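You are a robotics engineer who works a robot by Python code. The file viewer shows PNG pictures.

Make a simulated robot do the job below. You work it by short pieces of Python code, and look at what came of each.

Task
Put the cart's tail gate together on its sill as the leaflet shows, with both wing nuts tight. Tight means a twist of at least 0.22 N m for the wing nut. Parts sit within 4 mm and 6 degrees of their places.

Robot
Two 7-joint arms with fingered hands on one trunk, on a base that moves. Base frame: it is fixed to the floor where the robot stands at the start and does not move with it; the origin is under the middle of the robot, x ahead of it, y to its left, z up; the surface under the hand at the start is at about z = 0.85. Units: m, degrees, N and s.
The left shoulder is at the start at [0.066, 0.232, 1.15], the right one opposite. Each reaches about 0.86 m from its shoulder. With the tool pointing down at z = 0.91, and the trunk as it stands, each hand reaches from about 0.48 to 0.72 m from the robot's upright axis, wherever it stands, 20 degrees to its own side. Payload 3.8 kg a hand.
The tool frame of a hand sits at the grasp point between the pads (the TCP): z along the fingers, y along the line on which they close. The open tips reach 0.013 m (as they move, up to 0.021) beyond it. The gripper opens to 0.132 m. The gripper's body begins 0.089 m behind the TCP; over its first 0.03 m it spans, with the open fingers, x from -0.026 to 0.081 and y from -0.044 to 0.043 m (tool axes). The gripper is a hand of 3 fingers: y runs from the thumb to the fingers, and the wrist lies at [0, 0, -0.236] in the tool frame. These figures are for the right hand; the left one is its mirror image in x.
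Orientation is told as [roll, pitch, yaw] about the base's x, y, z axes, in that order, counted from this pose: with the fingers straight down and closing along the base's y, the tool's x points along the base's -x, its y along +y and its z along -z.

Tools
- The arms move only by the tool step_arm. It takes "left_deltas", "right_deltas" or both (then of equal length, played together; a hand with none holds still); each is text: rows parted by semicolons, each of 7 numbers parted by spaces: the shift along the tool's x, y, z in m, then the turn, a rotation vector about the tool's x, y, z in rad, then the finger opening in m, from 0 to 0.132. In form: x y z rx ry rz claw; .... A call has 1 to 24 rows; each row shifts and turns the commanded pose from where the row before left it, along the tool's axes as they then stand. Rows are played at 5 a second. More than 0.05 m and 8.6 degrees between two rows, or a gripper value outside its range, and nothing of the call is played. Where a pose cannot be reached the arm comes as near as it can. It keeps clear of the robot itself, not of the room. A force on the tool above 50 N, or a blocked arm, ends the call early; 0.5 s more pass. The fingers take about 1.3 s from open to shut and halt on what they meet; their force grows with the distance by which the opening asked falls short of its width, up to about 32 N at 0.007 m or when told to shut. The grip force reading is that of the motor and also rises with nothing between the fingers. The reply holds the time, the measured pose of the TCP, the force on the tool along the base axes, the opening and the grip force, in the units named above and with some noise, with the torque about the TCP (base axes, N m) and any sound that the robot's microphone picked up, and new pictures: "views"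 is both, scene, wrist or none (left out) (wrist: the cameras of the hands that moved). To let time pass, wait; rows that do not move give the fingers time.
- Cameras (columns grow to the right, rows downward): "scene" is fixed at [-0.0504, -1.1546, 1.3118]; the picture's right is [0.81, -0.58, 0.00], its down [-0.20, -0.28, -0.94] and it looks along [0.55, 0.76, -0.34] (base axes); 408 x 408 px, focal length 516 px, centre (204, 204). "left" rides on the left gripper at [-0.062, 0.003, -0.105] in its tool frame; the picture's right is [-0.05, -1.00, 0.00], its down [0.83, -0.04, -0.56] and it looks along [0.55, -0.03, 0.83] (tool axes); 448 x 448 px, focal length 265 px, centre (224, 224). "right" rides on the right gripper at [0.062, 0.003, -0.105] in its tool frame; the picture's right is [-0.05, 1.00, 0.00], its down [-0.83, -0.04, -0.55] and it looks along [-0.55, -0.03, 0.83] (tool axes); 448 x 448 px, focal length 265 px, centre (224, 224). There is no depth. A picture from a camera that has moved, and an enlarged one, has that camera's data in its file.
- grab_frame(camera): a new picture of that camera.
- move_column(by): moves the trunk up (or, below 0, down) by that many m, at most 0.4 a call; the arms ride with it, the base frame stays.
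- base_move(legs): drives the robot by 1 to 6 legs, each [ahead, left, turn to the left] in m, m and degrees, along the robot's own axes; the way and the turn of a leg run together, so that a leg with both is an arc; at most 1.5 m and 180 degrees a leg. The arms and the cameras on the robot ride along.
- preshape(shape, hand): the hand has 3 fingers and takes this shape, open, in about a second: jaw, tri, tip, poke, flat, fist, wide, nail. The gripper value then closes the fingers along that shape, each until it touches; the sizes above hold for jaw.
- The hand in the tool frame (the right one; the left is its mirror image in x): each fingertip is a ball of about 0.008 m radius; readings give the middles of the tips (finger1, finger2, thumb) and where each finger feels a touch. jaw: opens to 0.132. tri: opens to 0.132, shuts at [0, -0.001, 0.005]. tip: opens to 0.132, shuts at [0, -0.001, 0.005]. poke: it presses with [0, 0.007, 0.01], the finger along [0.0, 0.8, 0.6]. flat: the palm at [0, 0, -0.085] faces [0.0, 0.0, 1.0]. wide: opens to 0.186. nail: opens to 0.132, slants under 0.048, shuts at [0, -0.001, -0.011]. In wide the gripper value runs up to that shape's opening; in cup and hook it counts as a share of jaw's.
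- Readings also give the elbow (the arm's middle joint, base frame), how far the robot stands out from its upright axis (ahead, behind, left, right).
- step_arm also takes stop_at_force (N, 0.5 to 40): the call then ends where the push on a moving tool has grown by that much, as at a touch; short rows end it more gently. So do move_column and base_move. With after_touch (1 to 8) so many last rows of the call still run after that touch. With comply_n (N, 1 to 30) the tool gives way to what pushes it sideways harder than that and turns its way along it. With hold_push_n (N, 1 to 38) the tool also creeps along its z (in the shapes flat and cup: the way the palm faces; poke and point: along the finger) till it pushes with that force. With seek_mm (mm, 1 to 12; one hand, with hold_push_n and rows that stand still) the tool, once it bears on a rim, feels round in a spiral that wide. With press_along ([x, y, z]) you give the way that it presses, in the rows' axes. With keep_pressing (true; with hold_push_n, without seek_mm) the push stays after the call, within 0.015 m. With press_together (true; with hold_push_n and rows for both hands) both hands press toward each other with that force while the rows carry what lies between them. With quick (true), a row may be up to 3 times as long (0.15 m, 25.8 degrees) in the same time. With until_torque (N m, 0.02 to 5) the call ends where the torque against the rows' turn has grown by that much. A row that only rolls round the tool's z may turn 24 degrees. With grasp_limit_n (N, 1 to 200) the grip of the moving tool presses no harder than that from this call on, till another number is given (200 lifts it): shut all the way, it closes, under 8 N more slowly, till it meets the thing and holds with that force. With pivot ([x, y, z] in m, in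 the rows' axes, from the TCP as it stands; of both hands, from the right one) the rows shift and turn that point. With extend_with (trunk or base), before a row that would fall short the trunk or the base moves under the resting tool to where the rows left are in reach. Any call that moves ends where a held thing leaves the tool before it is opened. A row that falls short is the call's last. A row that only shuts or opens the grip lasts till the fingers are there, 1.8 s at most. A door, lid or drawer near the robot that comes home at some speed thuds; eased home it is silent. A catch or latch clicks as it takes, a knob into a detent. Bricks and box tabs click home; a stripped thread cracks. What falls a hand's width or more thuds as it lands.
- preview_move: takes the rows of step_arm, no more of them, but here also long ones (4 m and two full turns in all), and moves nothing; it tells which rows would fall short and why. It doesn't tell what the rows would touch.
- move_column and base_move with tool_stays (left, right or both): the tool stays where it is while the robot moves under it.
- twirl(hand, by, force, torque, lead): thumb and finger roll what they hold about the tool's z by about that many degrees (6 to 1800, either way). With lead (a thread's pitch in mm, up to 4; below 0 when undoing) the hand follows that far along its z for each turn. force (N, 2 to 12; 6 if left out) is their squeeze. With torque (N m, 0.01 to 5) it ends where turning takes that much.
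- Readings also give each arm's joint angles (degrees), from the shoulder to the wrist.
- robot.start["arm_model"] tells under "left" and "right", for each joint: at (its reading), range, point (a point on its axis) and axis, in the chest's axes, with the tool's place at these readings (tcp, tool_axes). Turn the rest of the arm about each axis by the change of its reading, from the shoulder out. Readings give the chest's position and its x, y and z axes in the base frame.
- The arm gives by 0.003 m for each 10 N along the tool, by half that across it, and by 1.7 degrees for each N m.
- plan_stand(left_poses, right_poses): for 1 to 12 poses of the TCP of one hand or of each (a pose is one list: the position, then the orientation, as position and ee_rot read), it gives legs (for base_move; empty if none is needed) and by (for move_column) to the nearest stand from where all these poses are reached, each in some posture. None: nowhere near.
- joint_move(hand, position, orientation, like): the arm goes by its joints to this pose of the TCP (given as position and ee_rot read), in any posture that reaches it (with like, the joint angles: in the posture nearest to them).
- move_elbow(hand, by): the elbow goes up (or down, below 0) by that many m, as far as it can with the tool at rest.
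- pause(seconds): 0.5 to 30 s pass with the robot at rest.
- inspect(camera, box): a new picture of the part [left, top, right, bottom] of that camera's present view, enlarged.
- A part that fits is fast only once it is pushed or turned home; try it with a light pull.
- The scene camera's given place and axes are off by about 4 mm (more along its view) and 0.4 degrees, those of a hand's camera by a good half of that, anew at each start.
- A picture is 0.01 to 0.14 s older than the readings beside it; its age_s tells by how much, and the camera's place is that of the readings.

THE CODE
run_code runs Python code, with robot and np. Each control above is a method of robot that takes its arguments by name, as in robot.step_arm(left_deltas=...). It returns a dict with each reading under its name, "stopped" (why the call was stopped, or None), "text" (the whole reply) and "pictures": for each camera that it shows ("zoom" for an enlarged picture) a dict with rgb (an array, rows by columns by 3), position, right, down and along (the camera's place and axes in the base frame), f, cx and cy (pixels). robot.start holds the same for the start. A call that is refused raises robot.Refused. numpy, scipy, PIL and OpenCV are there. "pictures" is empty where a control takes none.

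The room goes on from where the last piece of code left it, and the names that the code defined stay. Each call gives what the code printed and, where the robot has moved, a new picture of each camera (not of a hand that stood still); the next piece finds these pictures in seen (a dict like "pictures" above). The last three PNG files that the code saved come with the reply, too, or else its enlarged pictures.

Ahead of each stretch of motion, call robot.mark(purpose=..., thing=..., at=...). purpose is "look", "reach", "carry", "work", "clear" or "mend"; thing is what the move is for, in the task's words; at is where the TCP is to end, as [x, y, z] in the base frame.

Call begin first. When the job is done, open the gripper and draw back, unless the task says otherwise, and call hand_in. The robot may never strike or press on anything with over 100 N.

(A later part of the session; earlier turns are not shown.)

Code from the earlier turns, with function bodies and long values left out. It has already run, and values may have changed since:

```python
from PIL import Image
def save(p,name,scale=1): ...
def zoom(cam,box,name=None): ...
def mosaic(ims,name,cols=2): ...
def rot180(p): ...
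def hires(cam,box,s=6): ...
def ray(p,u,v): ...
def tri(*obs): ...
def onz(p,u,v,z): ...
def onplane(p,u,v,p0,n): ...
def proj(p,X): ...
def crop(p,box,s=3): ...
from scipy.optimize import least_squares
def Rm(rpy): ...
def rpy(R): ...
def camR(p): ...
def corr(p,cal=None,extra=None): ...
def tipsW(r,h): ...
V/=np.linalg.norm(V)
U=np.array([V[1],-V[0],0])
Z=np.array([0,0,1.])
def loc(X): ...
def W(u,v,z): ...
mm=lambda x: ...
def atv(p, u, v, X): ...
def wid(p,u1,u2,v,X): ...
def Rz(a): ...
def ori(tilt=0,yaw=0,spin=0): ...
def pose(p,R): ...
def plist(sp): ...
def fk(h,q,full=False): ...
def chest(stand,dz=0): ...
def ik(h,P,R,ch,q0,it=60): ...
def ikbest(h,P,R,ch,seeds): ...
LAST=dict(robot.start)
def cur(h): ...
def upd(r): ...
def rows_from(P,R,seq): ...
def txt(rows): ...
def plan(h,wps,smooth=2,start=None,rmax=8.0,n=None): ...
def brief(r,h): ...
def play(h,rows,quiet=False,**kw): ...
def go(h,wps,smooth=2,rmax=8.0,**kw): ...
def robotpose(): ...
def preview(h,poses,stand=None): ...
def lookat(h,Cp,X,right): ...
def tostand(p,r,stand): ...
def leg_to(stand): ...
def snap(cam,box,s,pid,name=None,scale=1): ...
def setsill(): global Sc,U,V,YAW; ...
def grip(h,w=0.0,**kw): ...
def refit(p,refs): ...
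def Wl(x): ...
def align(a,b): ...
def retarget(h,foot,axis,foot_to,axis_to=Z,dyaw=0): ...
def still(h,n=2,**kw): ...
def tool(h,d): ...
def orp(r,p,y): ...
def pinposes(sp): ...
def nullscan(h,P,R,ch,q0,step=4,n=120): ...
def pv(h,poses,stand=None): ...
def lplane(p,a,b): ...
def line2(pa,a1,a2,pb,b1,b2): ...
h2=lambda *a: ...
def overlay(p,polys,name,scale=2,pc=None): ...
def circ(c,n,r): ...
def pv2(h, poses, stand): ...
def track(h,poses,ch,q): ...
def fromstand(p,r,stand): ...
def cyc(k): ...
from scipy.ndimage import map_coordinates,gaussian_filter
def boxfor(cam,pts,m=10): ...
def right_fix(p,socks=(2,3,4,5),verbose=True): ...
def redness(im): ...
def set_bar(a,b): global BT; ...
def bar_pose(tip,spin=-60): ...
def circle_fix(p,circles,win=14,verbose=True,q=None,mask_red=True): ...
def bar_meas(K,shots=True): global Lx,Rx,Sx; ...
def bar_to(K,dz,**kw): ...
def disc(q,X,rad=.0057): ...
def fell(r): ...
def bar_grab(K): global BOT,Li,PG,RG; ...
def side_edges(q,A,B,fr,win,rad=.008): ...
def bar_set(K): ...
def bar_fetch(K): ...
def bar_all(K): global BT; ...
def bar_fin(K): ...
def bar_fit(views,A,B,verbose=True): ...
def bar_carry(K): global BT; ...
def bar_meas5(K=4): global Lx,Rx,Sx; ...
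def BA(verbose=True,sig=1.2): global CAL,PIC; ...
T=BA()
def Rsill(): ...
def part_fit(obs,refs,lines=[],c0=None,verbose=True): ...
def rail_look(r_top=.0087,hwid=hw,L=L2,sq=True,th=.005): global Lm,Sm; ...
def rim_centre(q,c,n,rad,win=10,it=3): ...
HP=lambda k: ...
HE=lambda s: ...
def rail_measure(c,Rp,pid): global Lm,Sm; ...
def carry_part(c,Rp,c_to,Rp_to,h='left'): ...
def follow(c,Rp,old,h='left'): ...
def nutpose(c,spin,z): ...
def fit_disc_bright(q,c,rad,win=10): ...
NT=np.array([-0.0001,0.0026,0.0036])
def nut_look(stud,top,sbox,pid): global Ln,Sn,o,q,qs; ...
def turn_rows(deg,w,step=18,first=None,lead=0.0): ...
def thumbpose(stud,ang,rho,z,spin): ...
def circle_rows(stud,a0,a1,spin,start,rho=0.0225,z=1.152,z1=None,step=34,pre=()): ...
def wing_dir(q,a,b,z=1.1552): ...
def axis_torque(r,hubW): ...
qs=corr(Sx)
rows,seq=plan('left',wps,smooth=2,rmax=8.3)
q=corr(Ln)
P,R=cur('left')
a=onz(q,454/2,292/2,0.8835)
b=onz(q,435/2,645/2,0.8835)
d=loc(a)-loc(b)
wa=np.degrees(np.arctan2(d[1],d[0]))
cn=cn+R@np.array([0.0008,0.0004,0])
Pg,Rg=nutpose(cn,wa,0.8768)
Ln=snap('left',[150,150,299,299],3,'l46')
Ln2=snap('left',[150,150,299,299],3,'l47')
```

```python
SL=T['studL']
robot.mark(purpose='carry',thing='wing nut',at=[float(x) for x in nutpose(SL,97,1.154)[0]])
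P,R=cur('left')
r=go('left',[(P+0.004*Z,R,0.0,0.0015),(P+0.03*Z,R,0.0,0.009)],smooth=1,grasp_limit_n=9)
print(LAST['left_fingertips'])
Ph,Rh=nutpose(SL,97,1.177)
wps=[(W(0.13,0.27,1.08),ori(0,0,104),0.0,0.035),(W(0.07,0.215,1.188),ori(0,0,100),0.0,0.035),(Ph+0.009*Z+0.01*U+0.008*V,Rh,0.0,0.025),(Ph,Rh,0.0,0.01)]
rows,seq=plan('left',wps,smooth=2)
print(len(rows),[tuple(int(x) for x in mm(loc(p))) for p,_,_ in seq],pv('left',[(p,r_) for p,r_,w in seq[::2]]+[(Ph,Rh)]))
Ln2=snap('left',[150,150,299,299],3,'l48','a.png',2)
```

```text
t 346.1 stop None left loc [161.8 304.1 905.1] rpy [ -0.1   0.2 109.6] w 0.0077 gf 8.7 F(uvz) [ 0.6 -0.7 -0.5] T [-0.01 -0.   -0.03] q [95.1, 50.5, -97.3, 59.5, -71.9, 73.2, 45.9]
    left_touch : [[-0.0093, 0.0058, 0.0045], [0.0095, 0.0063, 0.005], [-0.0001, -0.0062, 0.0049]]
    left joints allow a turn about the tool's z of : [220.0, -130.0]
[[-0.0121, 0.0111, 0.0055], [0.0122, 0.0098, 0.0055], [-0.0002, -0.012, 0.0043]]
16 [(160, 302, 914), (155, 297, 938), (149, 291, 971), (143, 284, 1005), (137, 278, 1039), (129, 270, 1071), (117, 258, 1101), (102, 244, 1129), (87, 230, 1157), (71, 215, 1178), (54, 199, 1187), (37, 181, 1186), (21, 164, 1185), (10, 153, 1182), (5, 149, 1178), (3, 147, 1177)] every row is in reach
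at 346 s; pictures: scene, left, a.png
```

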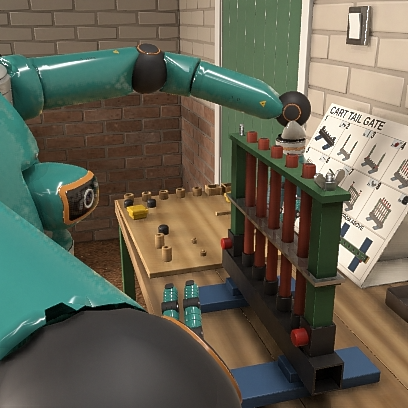

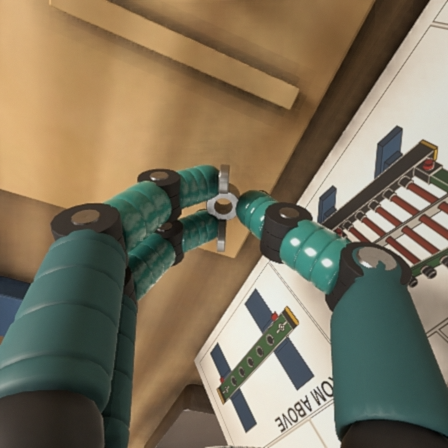

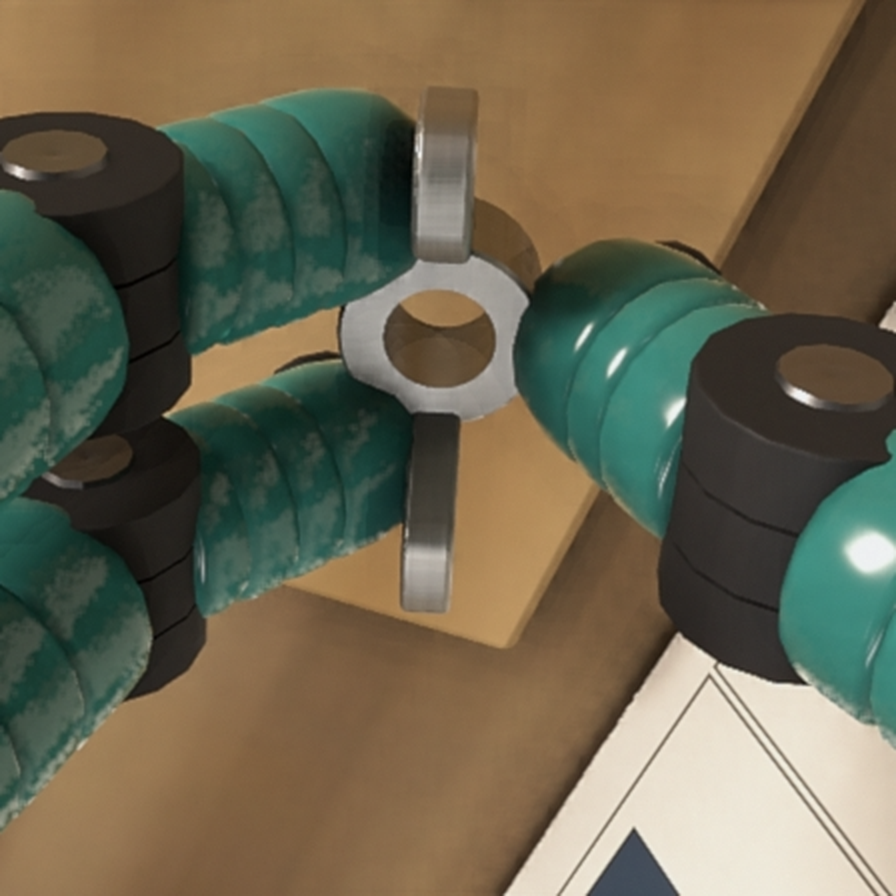

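```python
r=play('left',rows)
print(boxfor('scene',[SL+0.02*Z,SL-0.02*Z],10))
SBL=[208,95,276,163]
Ln=snap('left',[150,100,299,398],3,'l49','a.png',2);Sn=snap('scene',SBL,6,'s','b.png',2.5)
```

```text
t 349.6 stop None left loc [   5.1  146.4 1178.9] rpy [ 0.3  0.  97.5] w 0.0075 gf 8.8 F(uvz) [ 0.4 -0.2 -0.7] T [-0.02  0.02  0.02] q [126.4, 56.6, -88.5, 90.4, -57.7, 94.4, 67.9]
    left_touch : [[-0.0092, 0.0063, 0.005], [0.0087, 0.0061, 0.0048], [0.0008, -0.0057, 0.0048]]
    left joints allow a turn about the tool's z of : [250.0, -130.0]
[231, 101, 251, 146]
at 350 s; pictures: scene, left, a.png, b.png
```

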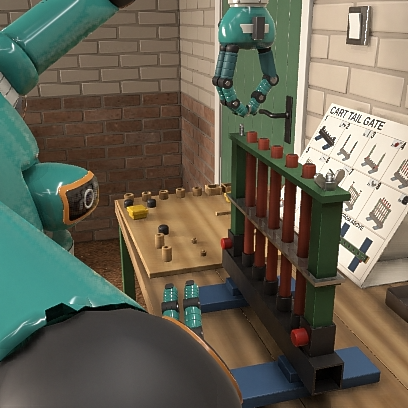

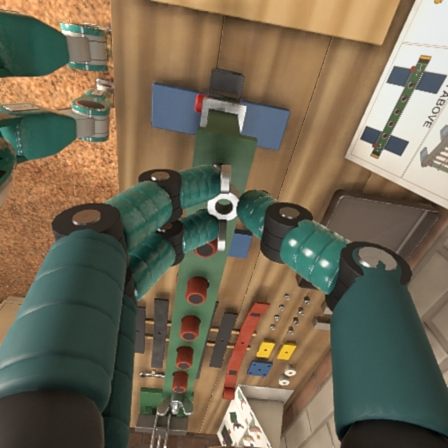

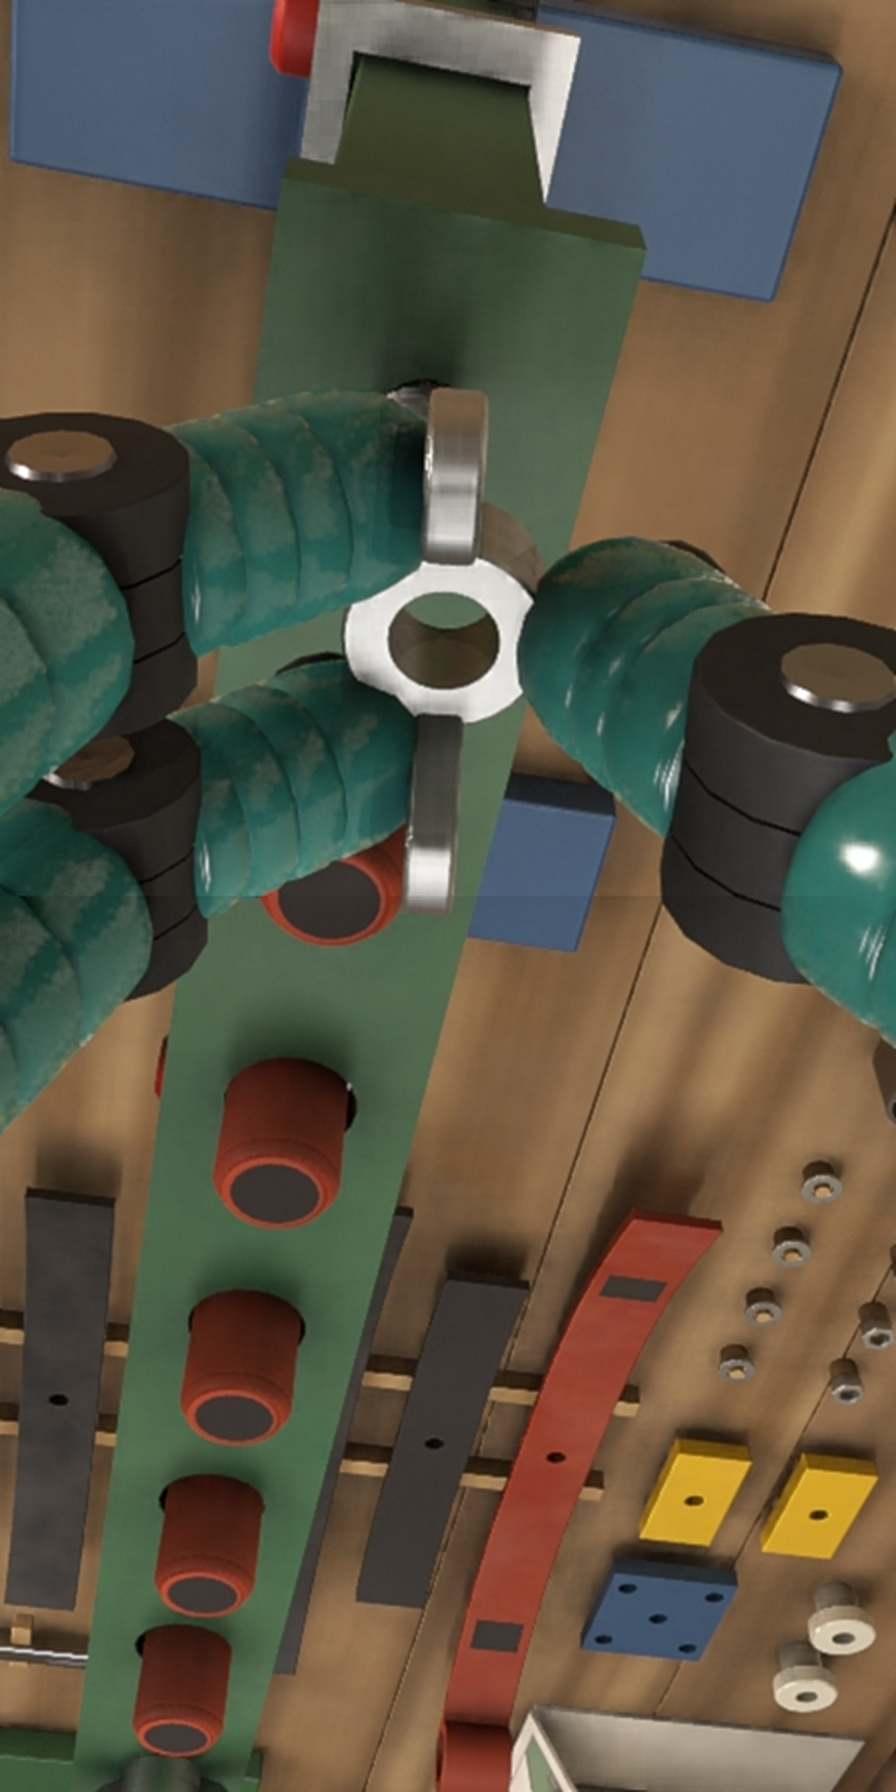

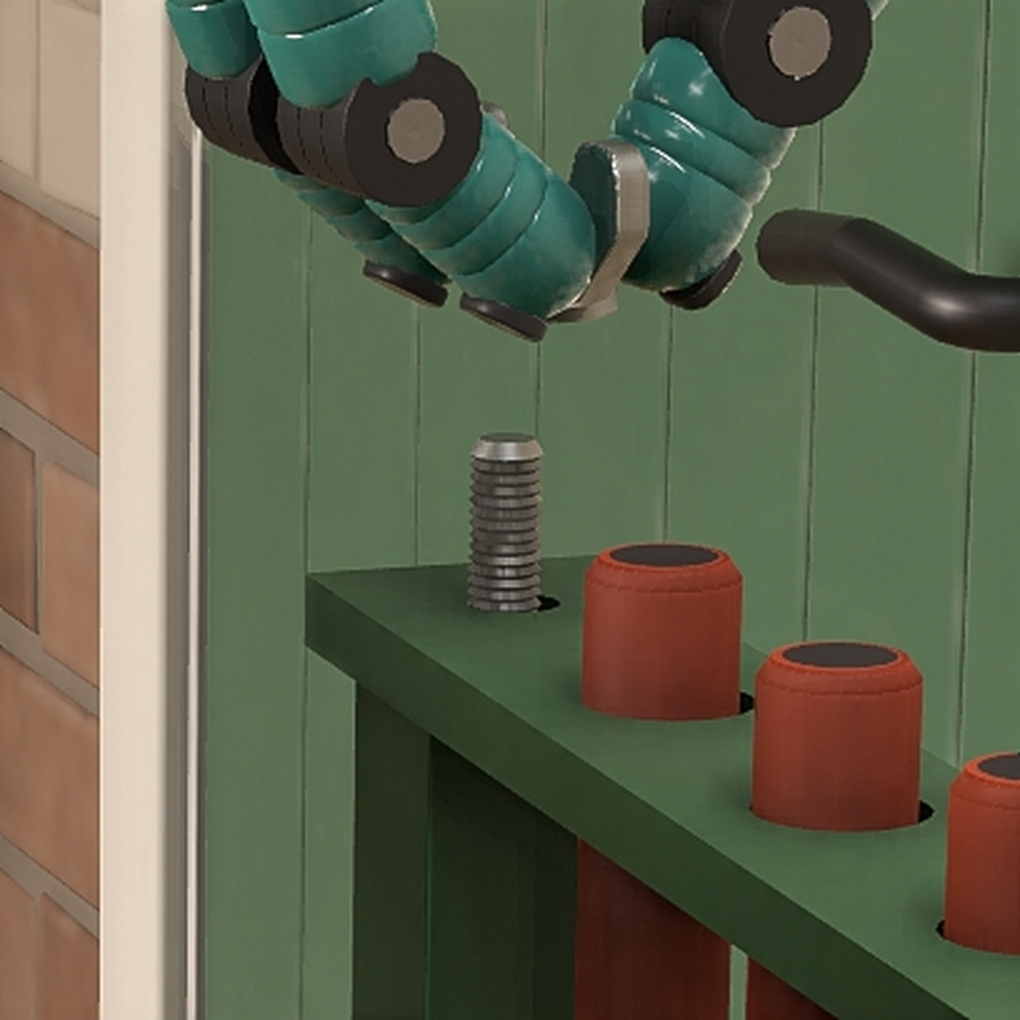

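```python
def cam_fix(p,refs,verbose=True):
    def res(x):
        q=corr(p,None,x);r=[]
        for X,u,v in refs: r+=list((proj(q,X)-[u,v])/1.2)
        return np.array(r+list(x[:3]/.002)+list(x[3:]/np.radians(.3)))
    s=least_squares(res,np.zeros(6),x_scale=.001,loss='soft_l1')
    if verbose: print('cam',mm(s.x[:3]),np.round(np.degrees(s.x[3:]),2),np.round(s.fun[:-6],1))
    return corr(p,None,s.x)
def ell_fix(q,X,rad=.0057,win=8):
    """pixel of the centre of a bar's dark top"""
    red=gaussian_filter(redness(q['rgb']),.8);cc=proj(q,X);pts=np.array([proj(q,x) for x in circ(X,Z,rad)]);sh=np.zeros(2)
    for w in (win,4,2.5):
        N=[];D=[]
        for i in range(48):
            t=pts[i+1]-pts[i-1 if i else 47];n=np.array([t[1],-t[0]])/np.linalg.norm(t);n*=np.sign(n@(pts[i]-cc));s=np.arange(-w,w,.25);uv=pts[i]+sh+s[:,None]*n
            if uv.min()<1 or uv[:,0].max()>red.shape[1]-2 or uv[:,1].max()>red.shape[0]-2: continue
            gr=np.gradient(map_coordinates(red,[uv[:,1]-.5,uv[:,0]-.5],order=1));j=np.argmax(gr)
            if gr[j]>.012 and 1<j<len(s)-2: N.append(n);D.append(s[j])
        if len(D)<14: return None
        N=np.array(N);D=np.array(D);s_=least_squares(lambda x:np.append(N@x[:2]+x[2]-D,x[2]),np.zeros(3),loss='cauchy',f_scale=.6);sh+=s_.x[:2]
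    return cc+sh
def nutL(pid,take=True):
    global Ln,Sn,q,qs
    if take: Ln=snap('left',[150,100,299,398],3,pid);Sn=snap('scene',SBL,6,'s')
    q0=corr(Ln);qs=corr(Sn);refs=[]
    for i in (1,2,3,4):
        e=ell_fix(q0,T['top%d'%i],win=11 if i<3 else 7)
        if e is not None: refs.append((T['top%d'%i],*e))
    q=cam_fix(Ln,refs);P,R=cur('left');g=P+R@NT;o=fit_disc_bright(q0,g,.0042);print(o)
    d=(g-q0['position'])@q0['along'];o_,dd=ray(q,*o[0]);X=o_+dd*d/(dd@q['along'])
    print('nut top',mm(loc(X)),'minus stud',mm(loc(X)-loc(SL)))
    polys=[(circ(X,Z,.0042),(255,0,0)),(circ(X,Z,.008),(255,0,0)),(circ(X-.01*Z,Z,.0042),(255,255,0)),(circ(X-.01*Z,Z,.008),(255,255,0)),(circ(SL,Z,.003),(0,255,255)),(circ(SL-.0178*Z,Z,.004),(0,255,255))]+[(circ(T['top%d'%i],Z,.0057),(0,255,255)) for i in (1,2,3,4)]
    overlay(Ln,polys,'a.png',2,q);overlay(Sn,polys,'b.png',2.5,qs);return X
NT=np.array([-0.0005,0.0018,0.0036])
X=nutL('l49',False)
```

```text
cam [-0.8 -1.  -0.3] [-0.06  0.01 -0.13] [-0.4  0.2  0.2 -1.   0.3  0.2 -0.   0.3]
(array([221.9487, 320.8502]), 48, np.float64(0.656665131627983))
nut top [   3.8  146.9 1175.5] minus stud [ 3.2 -0.6 24.3]
at 350 s; pictures: a.png, b.png
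```

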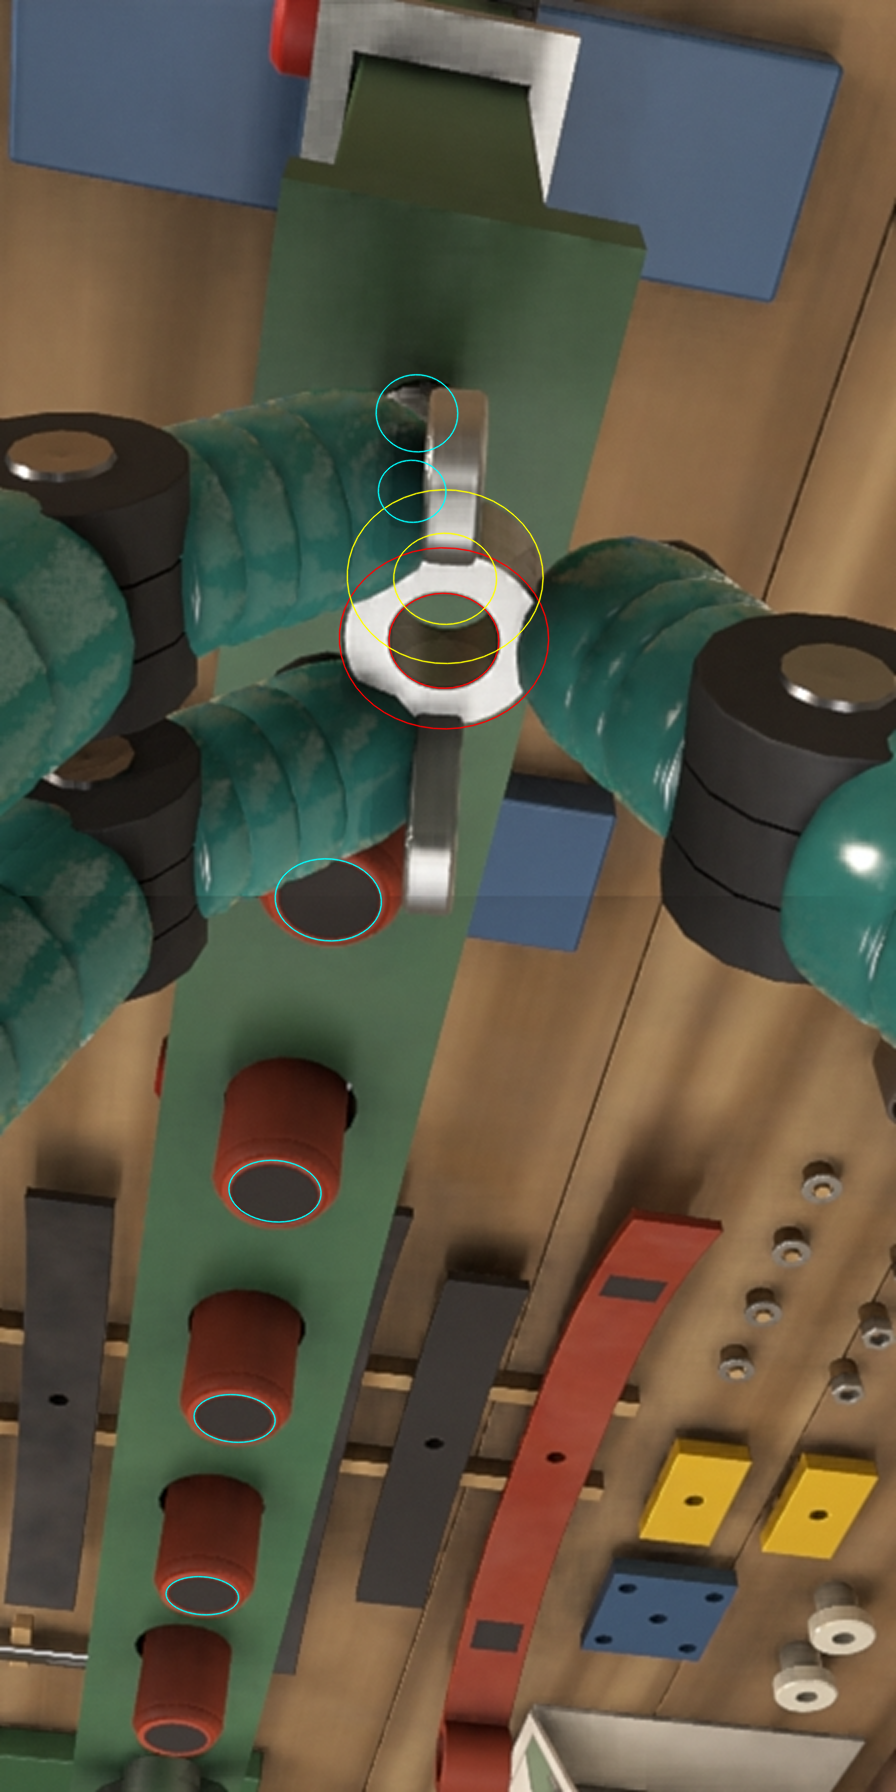

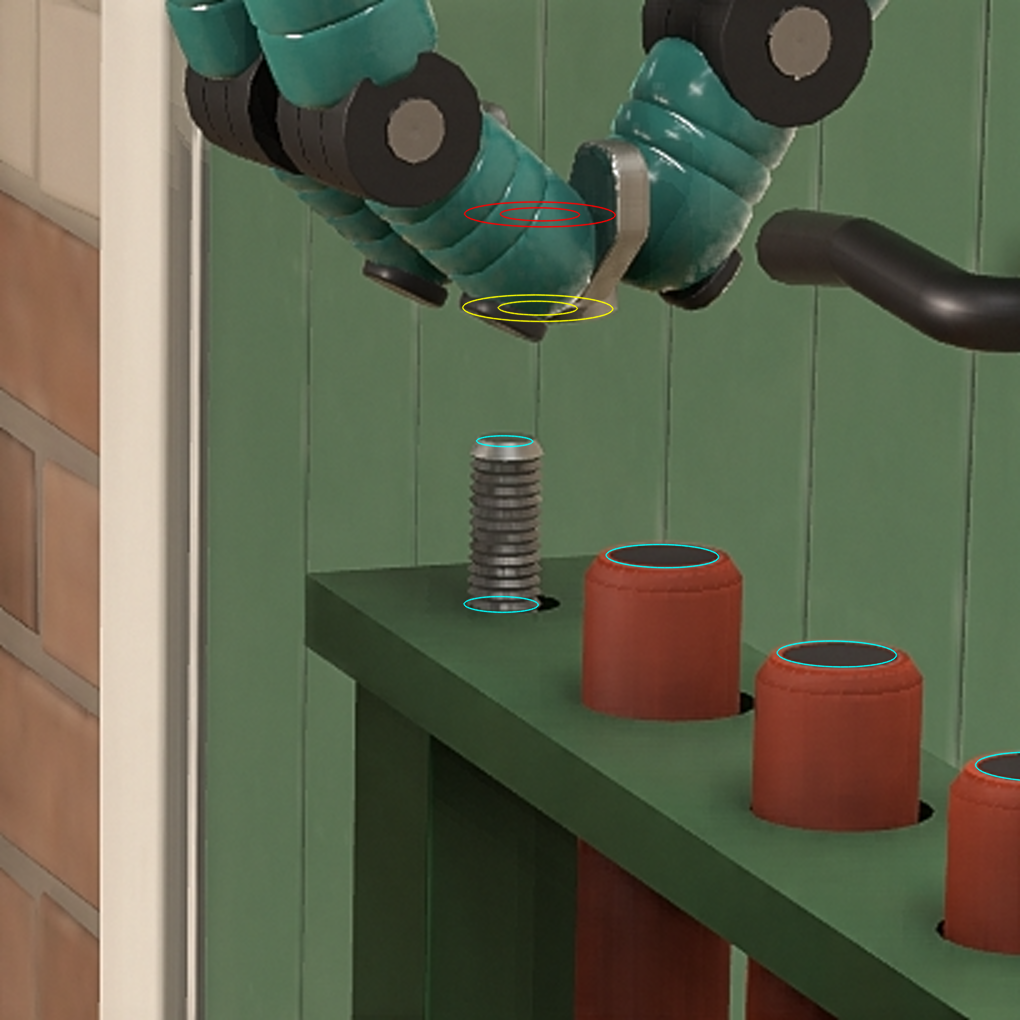

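```python
SL=W(0.0007,0.1469,1.1514)
P,R=cur('left')
Pt,Rt=retarget('left',X-0.010*Z+0.0001*U,-R[:,2],SL+0.0035*Z+0.0004*U)
r=go('left',[(Pt,Rt,0.0,0.0035)],smooth=1,stop_at_force=2)
X=nutL('l50')
Image.open('a.png').crop((100,250,800,1000)).save('a.png')
```

```text
t 350.9 stop None left loc [   4.3  147.1 1168. ] rpy [ 0.2 -0.3 97.5] w 0.0075 gf 8.9 F(uvz) [0.1 0.1 0.4] T [0.01 0.   0.  ] q [125.7, 56.8, -88.8, 92.0, -58.5, 93.3, 68.7]
    left_touch : [[-0.0079, 0.0061, 0.0055], [0.0088, 0.0055, 0.0047], [0.0002, -0.0055, 0.0039]]
    left joints allow a turn about the tool's z of : [250.0, -130.0]
cam [-0.7 -1.7 -1. ] [-0.13 -0.01 -0.1 ] [-0.3 -0.8  0.2  0.3  0.2  0.3]
(array([221.9836, 320.9039]), 48, np.float64(0.39451764539524725))
nut top [   2.6  148.2 1165.1] minus stud [ 1.9  1.3 13.7]
at 351 s; pictures: scene, left, b.png, a.png
```

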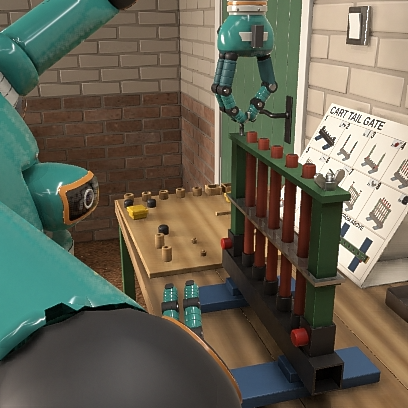

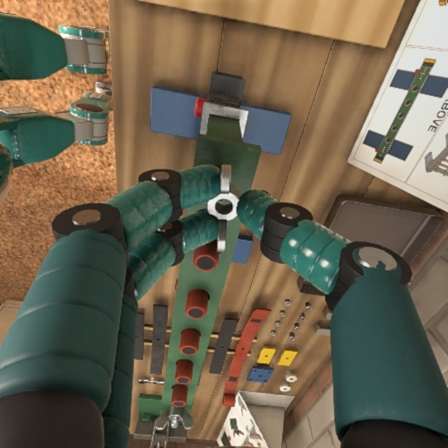

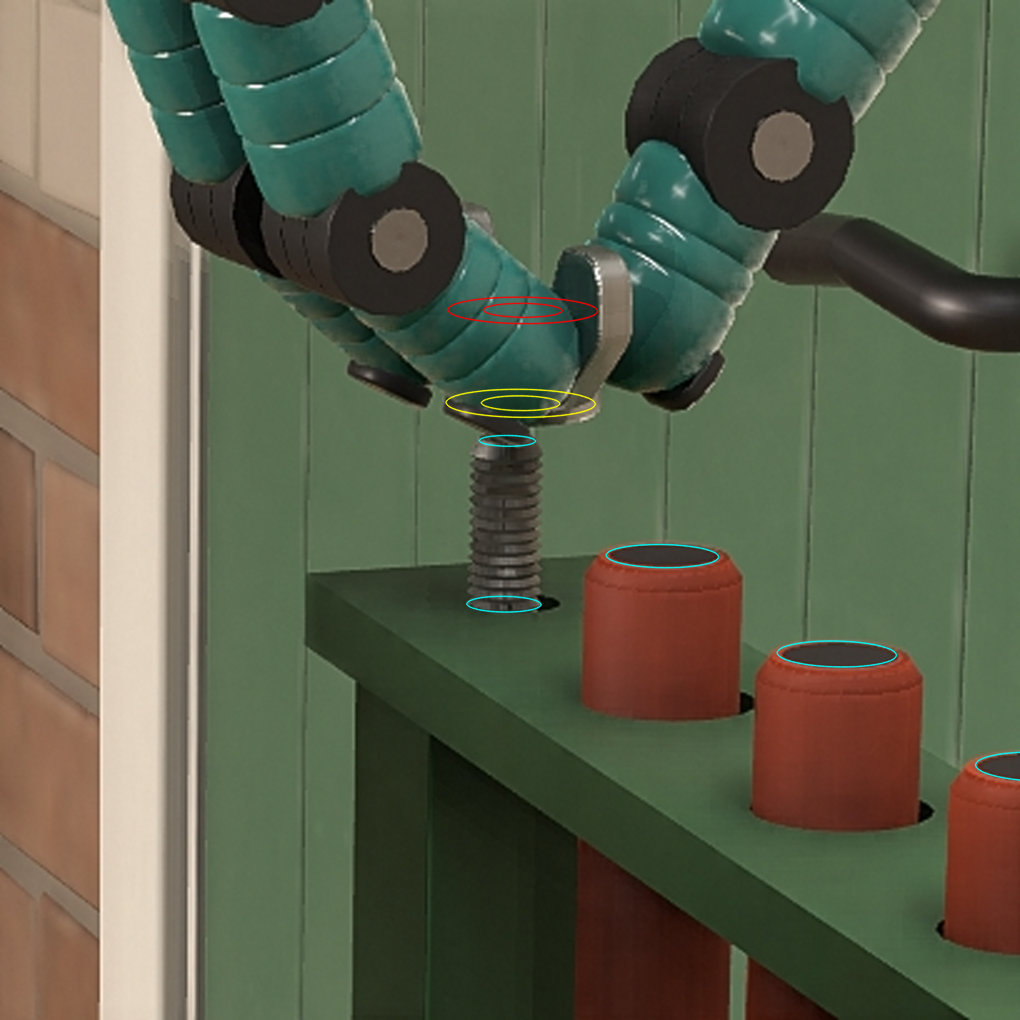

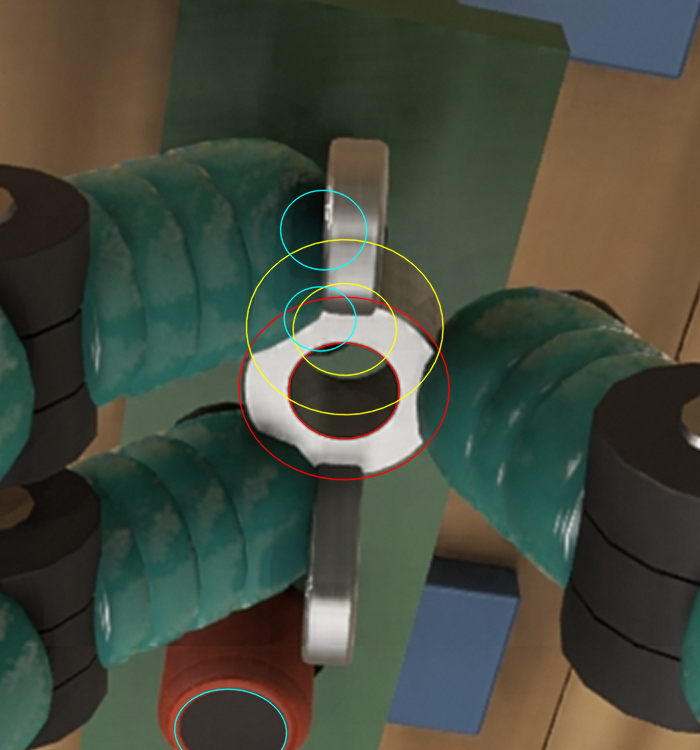

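```python
P,R=cur('left');dl=-0.0019*U-0.0002*V
r=go('left',[(P+dl-0.0012*Z,R,0.0,0.0012),(P+dl-0.013*Z,R,0.0,0.002),(P+dl-0.0185*Z,R,0.0,0.0012)],smooth=0.5,stop_at_force=2)
Ln=snap('left',[150,150,299,299],3,'l51','a.png',2);Sn=snap('scene',SBL,6,'s','b.png',2.5)
```

```text
t 352.5 stop stopped in row 5 (left hand): the force on the tool changed by as much as was asked; the commanded pose now lies on the row's line, as far along as the tool got left loc [  -0.7  145.9 1164.8] rpy [ 0.2 -0.3 97.5] w 0.0075 gf 9.0 F(uvz) [ 0.8 -0.2 -0.4] T [ 0.   -0.03  0.02] q [125.5, 57.2, -88.8, 93.3, -58.6, 92.7, 69.5]
    left_touch : [[-0.0087, 0.0057, 0.0051], [0.0097, 0.0063, 0.0043], [0.0001, -0.0062, 0.0038]]
    left joints allow a turn about the tool's z of : [250.0, -130.0]
    stopped in row 5 (left hand) : the force on the tool changed by as much as was asked; the commanded pose now lies on the row's line, as far along as the tool got
at 352 s; pictures: scene, left, a.png, b.png
```

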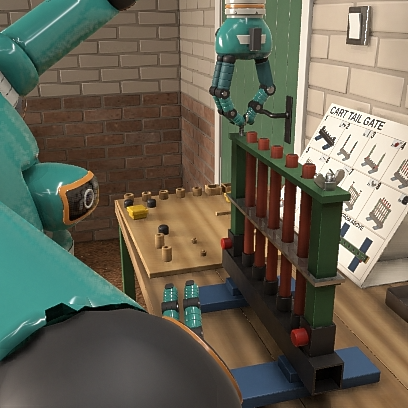

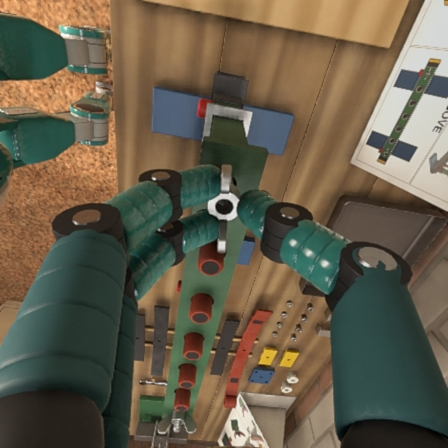

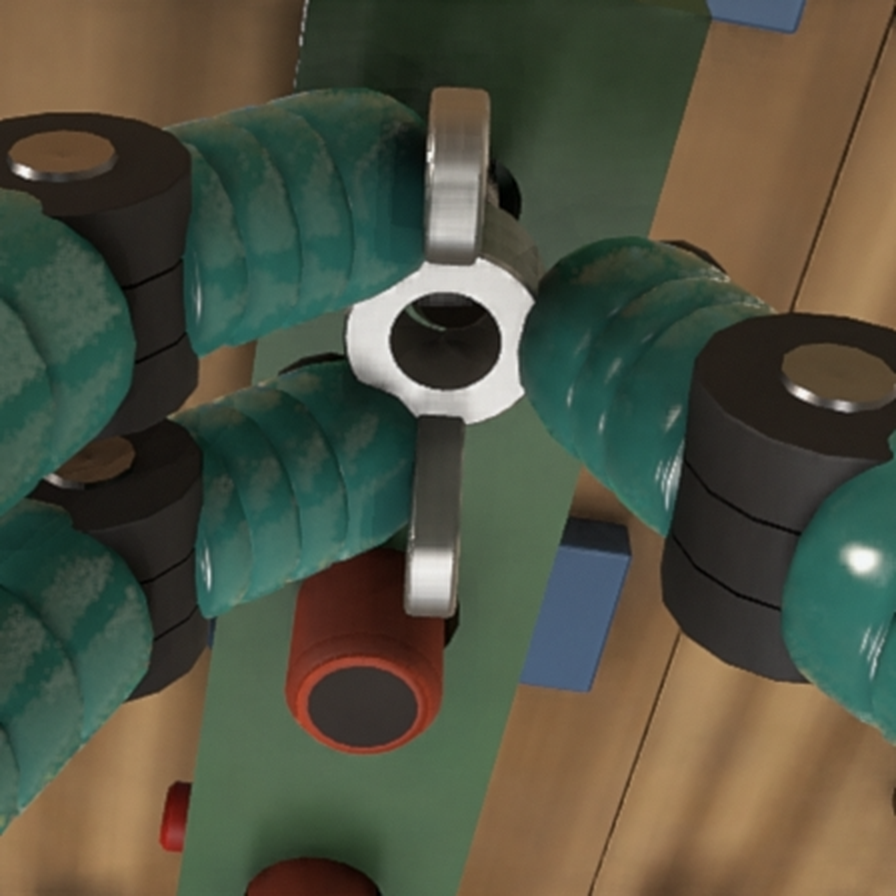

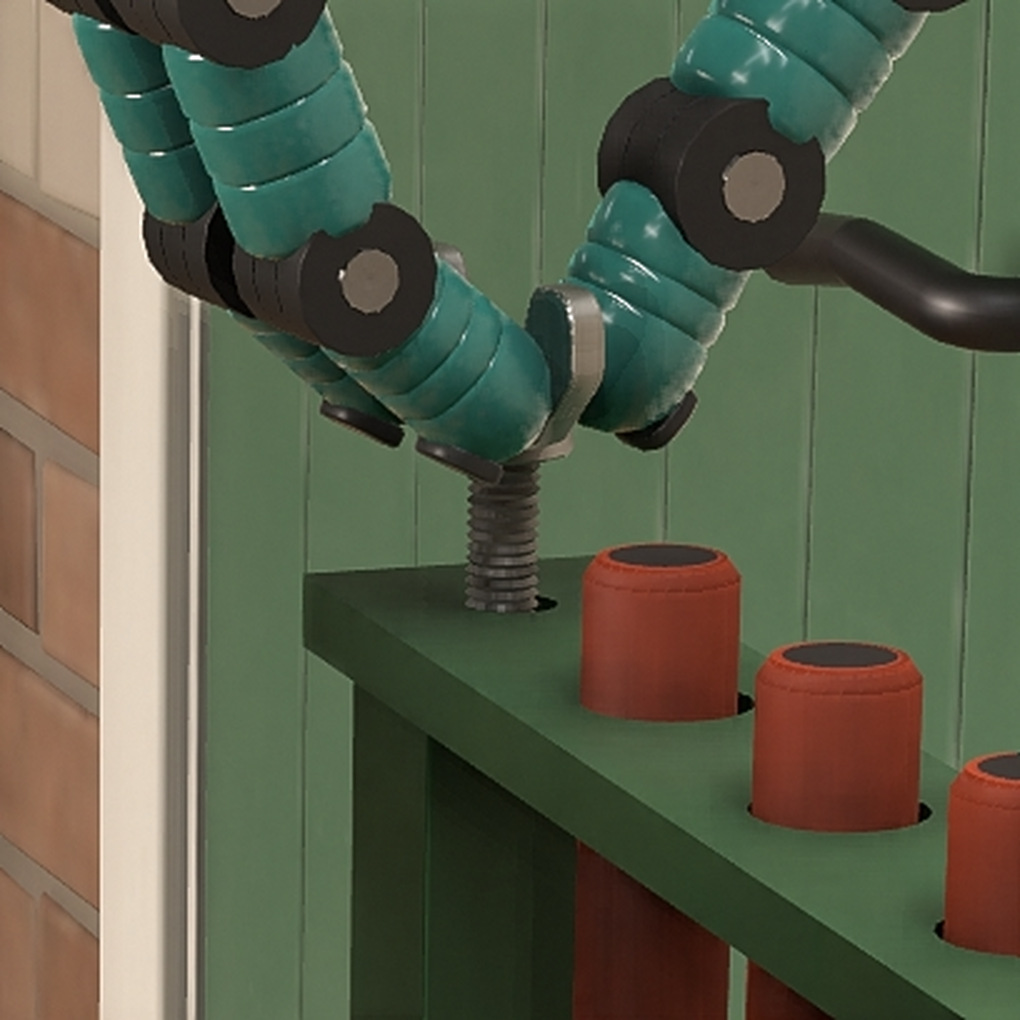

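```python
P,R=cur('left');dl=0.001*U+0.0002*V
r=go('left',[(P+dl-0.001*Z,R,0.0,0.001),(P+dl-0.009*Z,R,0.0,0.002),(P+dl-0.015*Z,R,0.0,0.0012)],smooth=0.5,stop_at_force=3)
Ln=snap('left',[150,150,299,299],3,'l52','a.png',2);Sn=snap('scene',SBL,6,'s','b.png',2.5)
```

```text
t 355.1 stop stopped in row 11 (left hand): the force on the tool changed by as much as was asked; the commanded pose now lies on the row's line, as far along as the tool got left loc [   2.9  145.4 1152.7] rpy [ 0.2 -0.3 97.5] w 0.0071 gf 9.3 F(uvz) [-0.1 -1.4  0.1] T [-0.01 -0.   -0.03] q [124.4, 57.1, -89.0, 94.2, -59.5, 91.4, 69.8]
    left_touch : [[-0.0093, 0.0062, 0.0046], [0.0088, 0.0057, 0.005], [0.0007, -0.006, 0.0041]]
    left joints allow a turn about the tool's z of : [250.0, -130.0]
    stopped in row 11 (left hand) : the force on the tool changed by as much as was asked; the commanded pose now lies on the row's line, as far along as the tool got
at 355 s; pictures: scene, left, a.png, b.png
```

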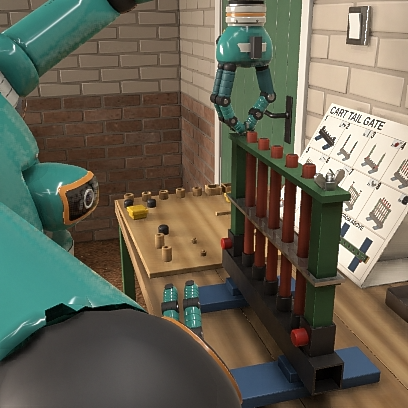

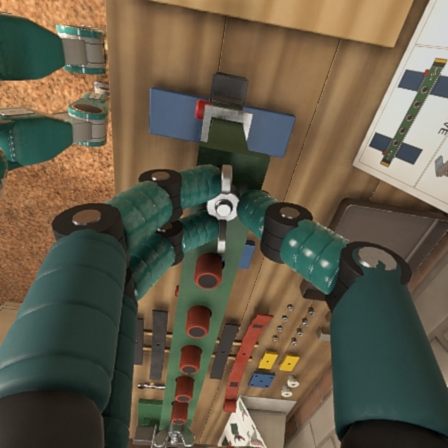

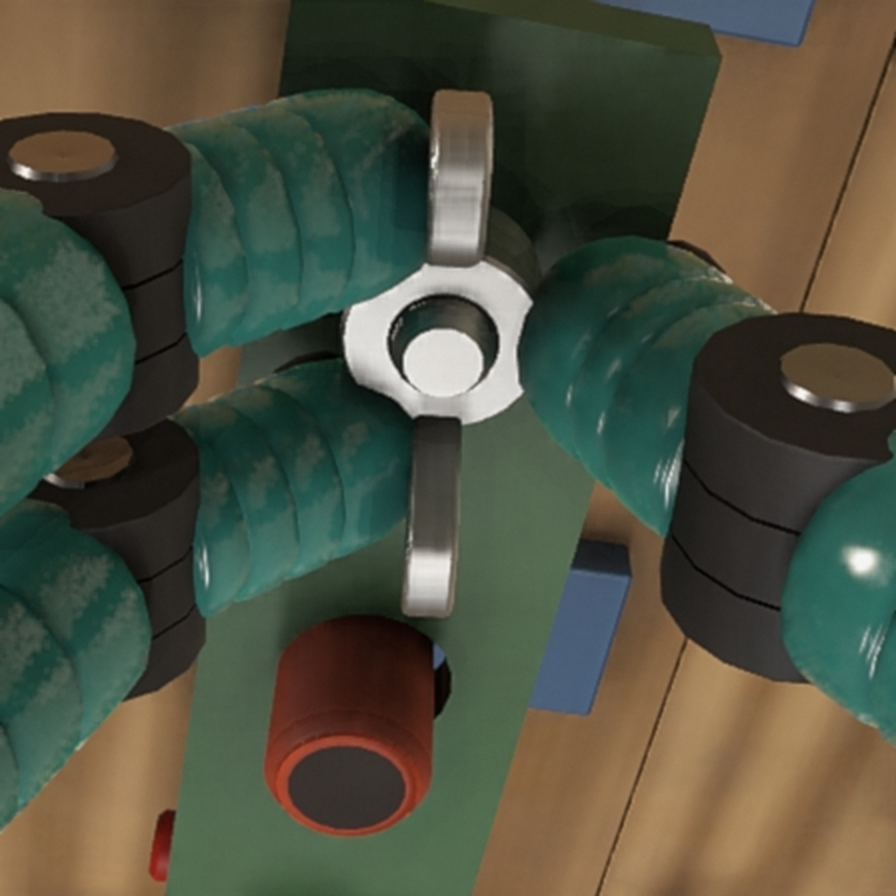

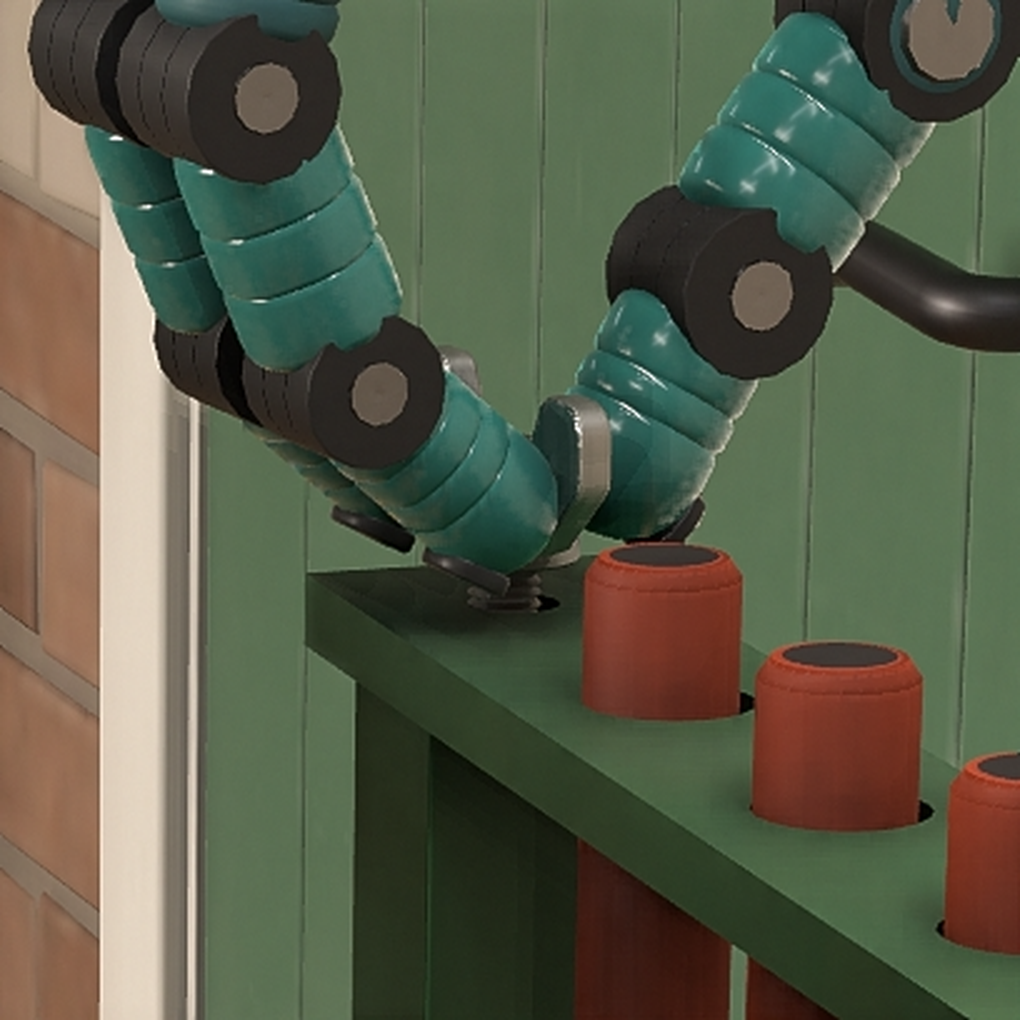

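```python
robot.mark(purpose='work',thing='wing nut',at=[float(x) for x in cur('left')[0]])
Sn0=Sn
r=play('left',turn_rows(200,0.0),pivot=[0,0.0018,0],hold_push_n=2,until_torque=0.14)
print(LAST['left_fingertips'])
Ln=snap('left',[150,150,299,299],3,'l53','a.png',2);Sn=snap('scene',SBL,6,'s','b.png',2.5)
```

```text
t 358.2 stop None left loc [  -2.   145.7 1152.4] rpy [   0.1    0.1 -102.8] w 0.0078 gf 8.9 F(uvz) [-0.6 -0.5  2.6] T [-0.03 -0.02  0.03] q [104.9, 53.2, -59.7, 95.4, -72.9, 107.6, -122.2]
    left_touch : [[-0.0107, 0.006, 0.0045], [0.0076, 0.0066, 0.0047], [-0.0012, -0.0055, 0.0043]]
    left joints allow a turn about the tool's z of : [50.0, -330.0]
[[-0.0115, 0.0111, 0.0044], [0.0122, 0.0098, 0.0055], [-0.0002, -0.012, 0.0043]]
at 358 s; pictures: scene, left, a.png, b.png
```

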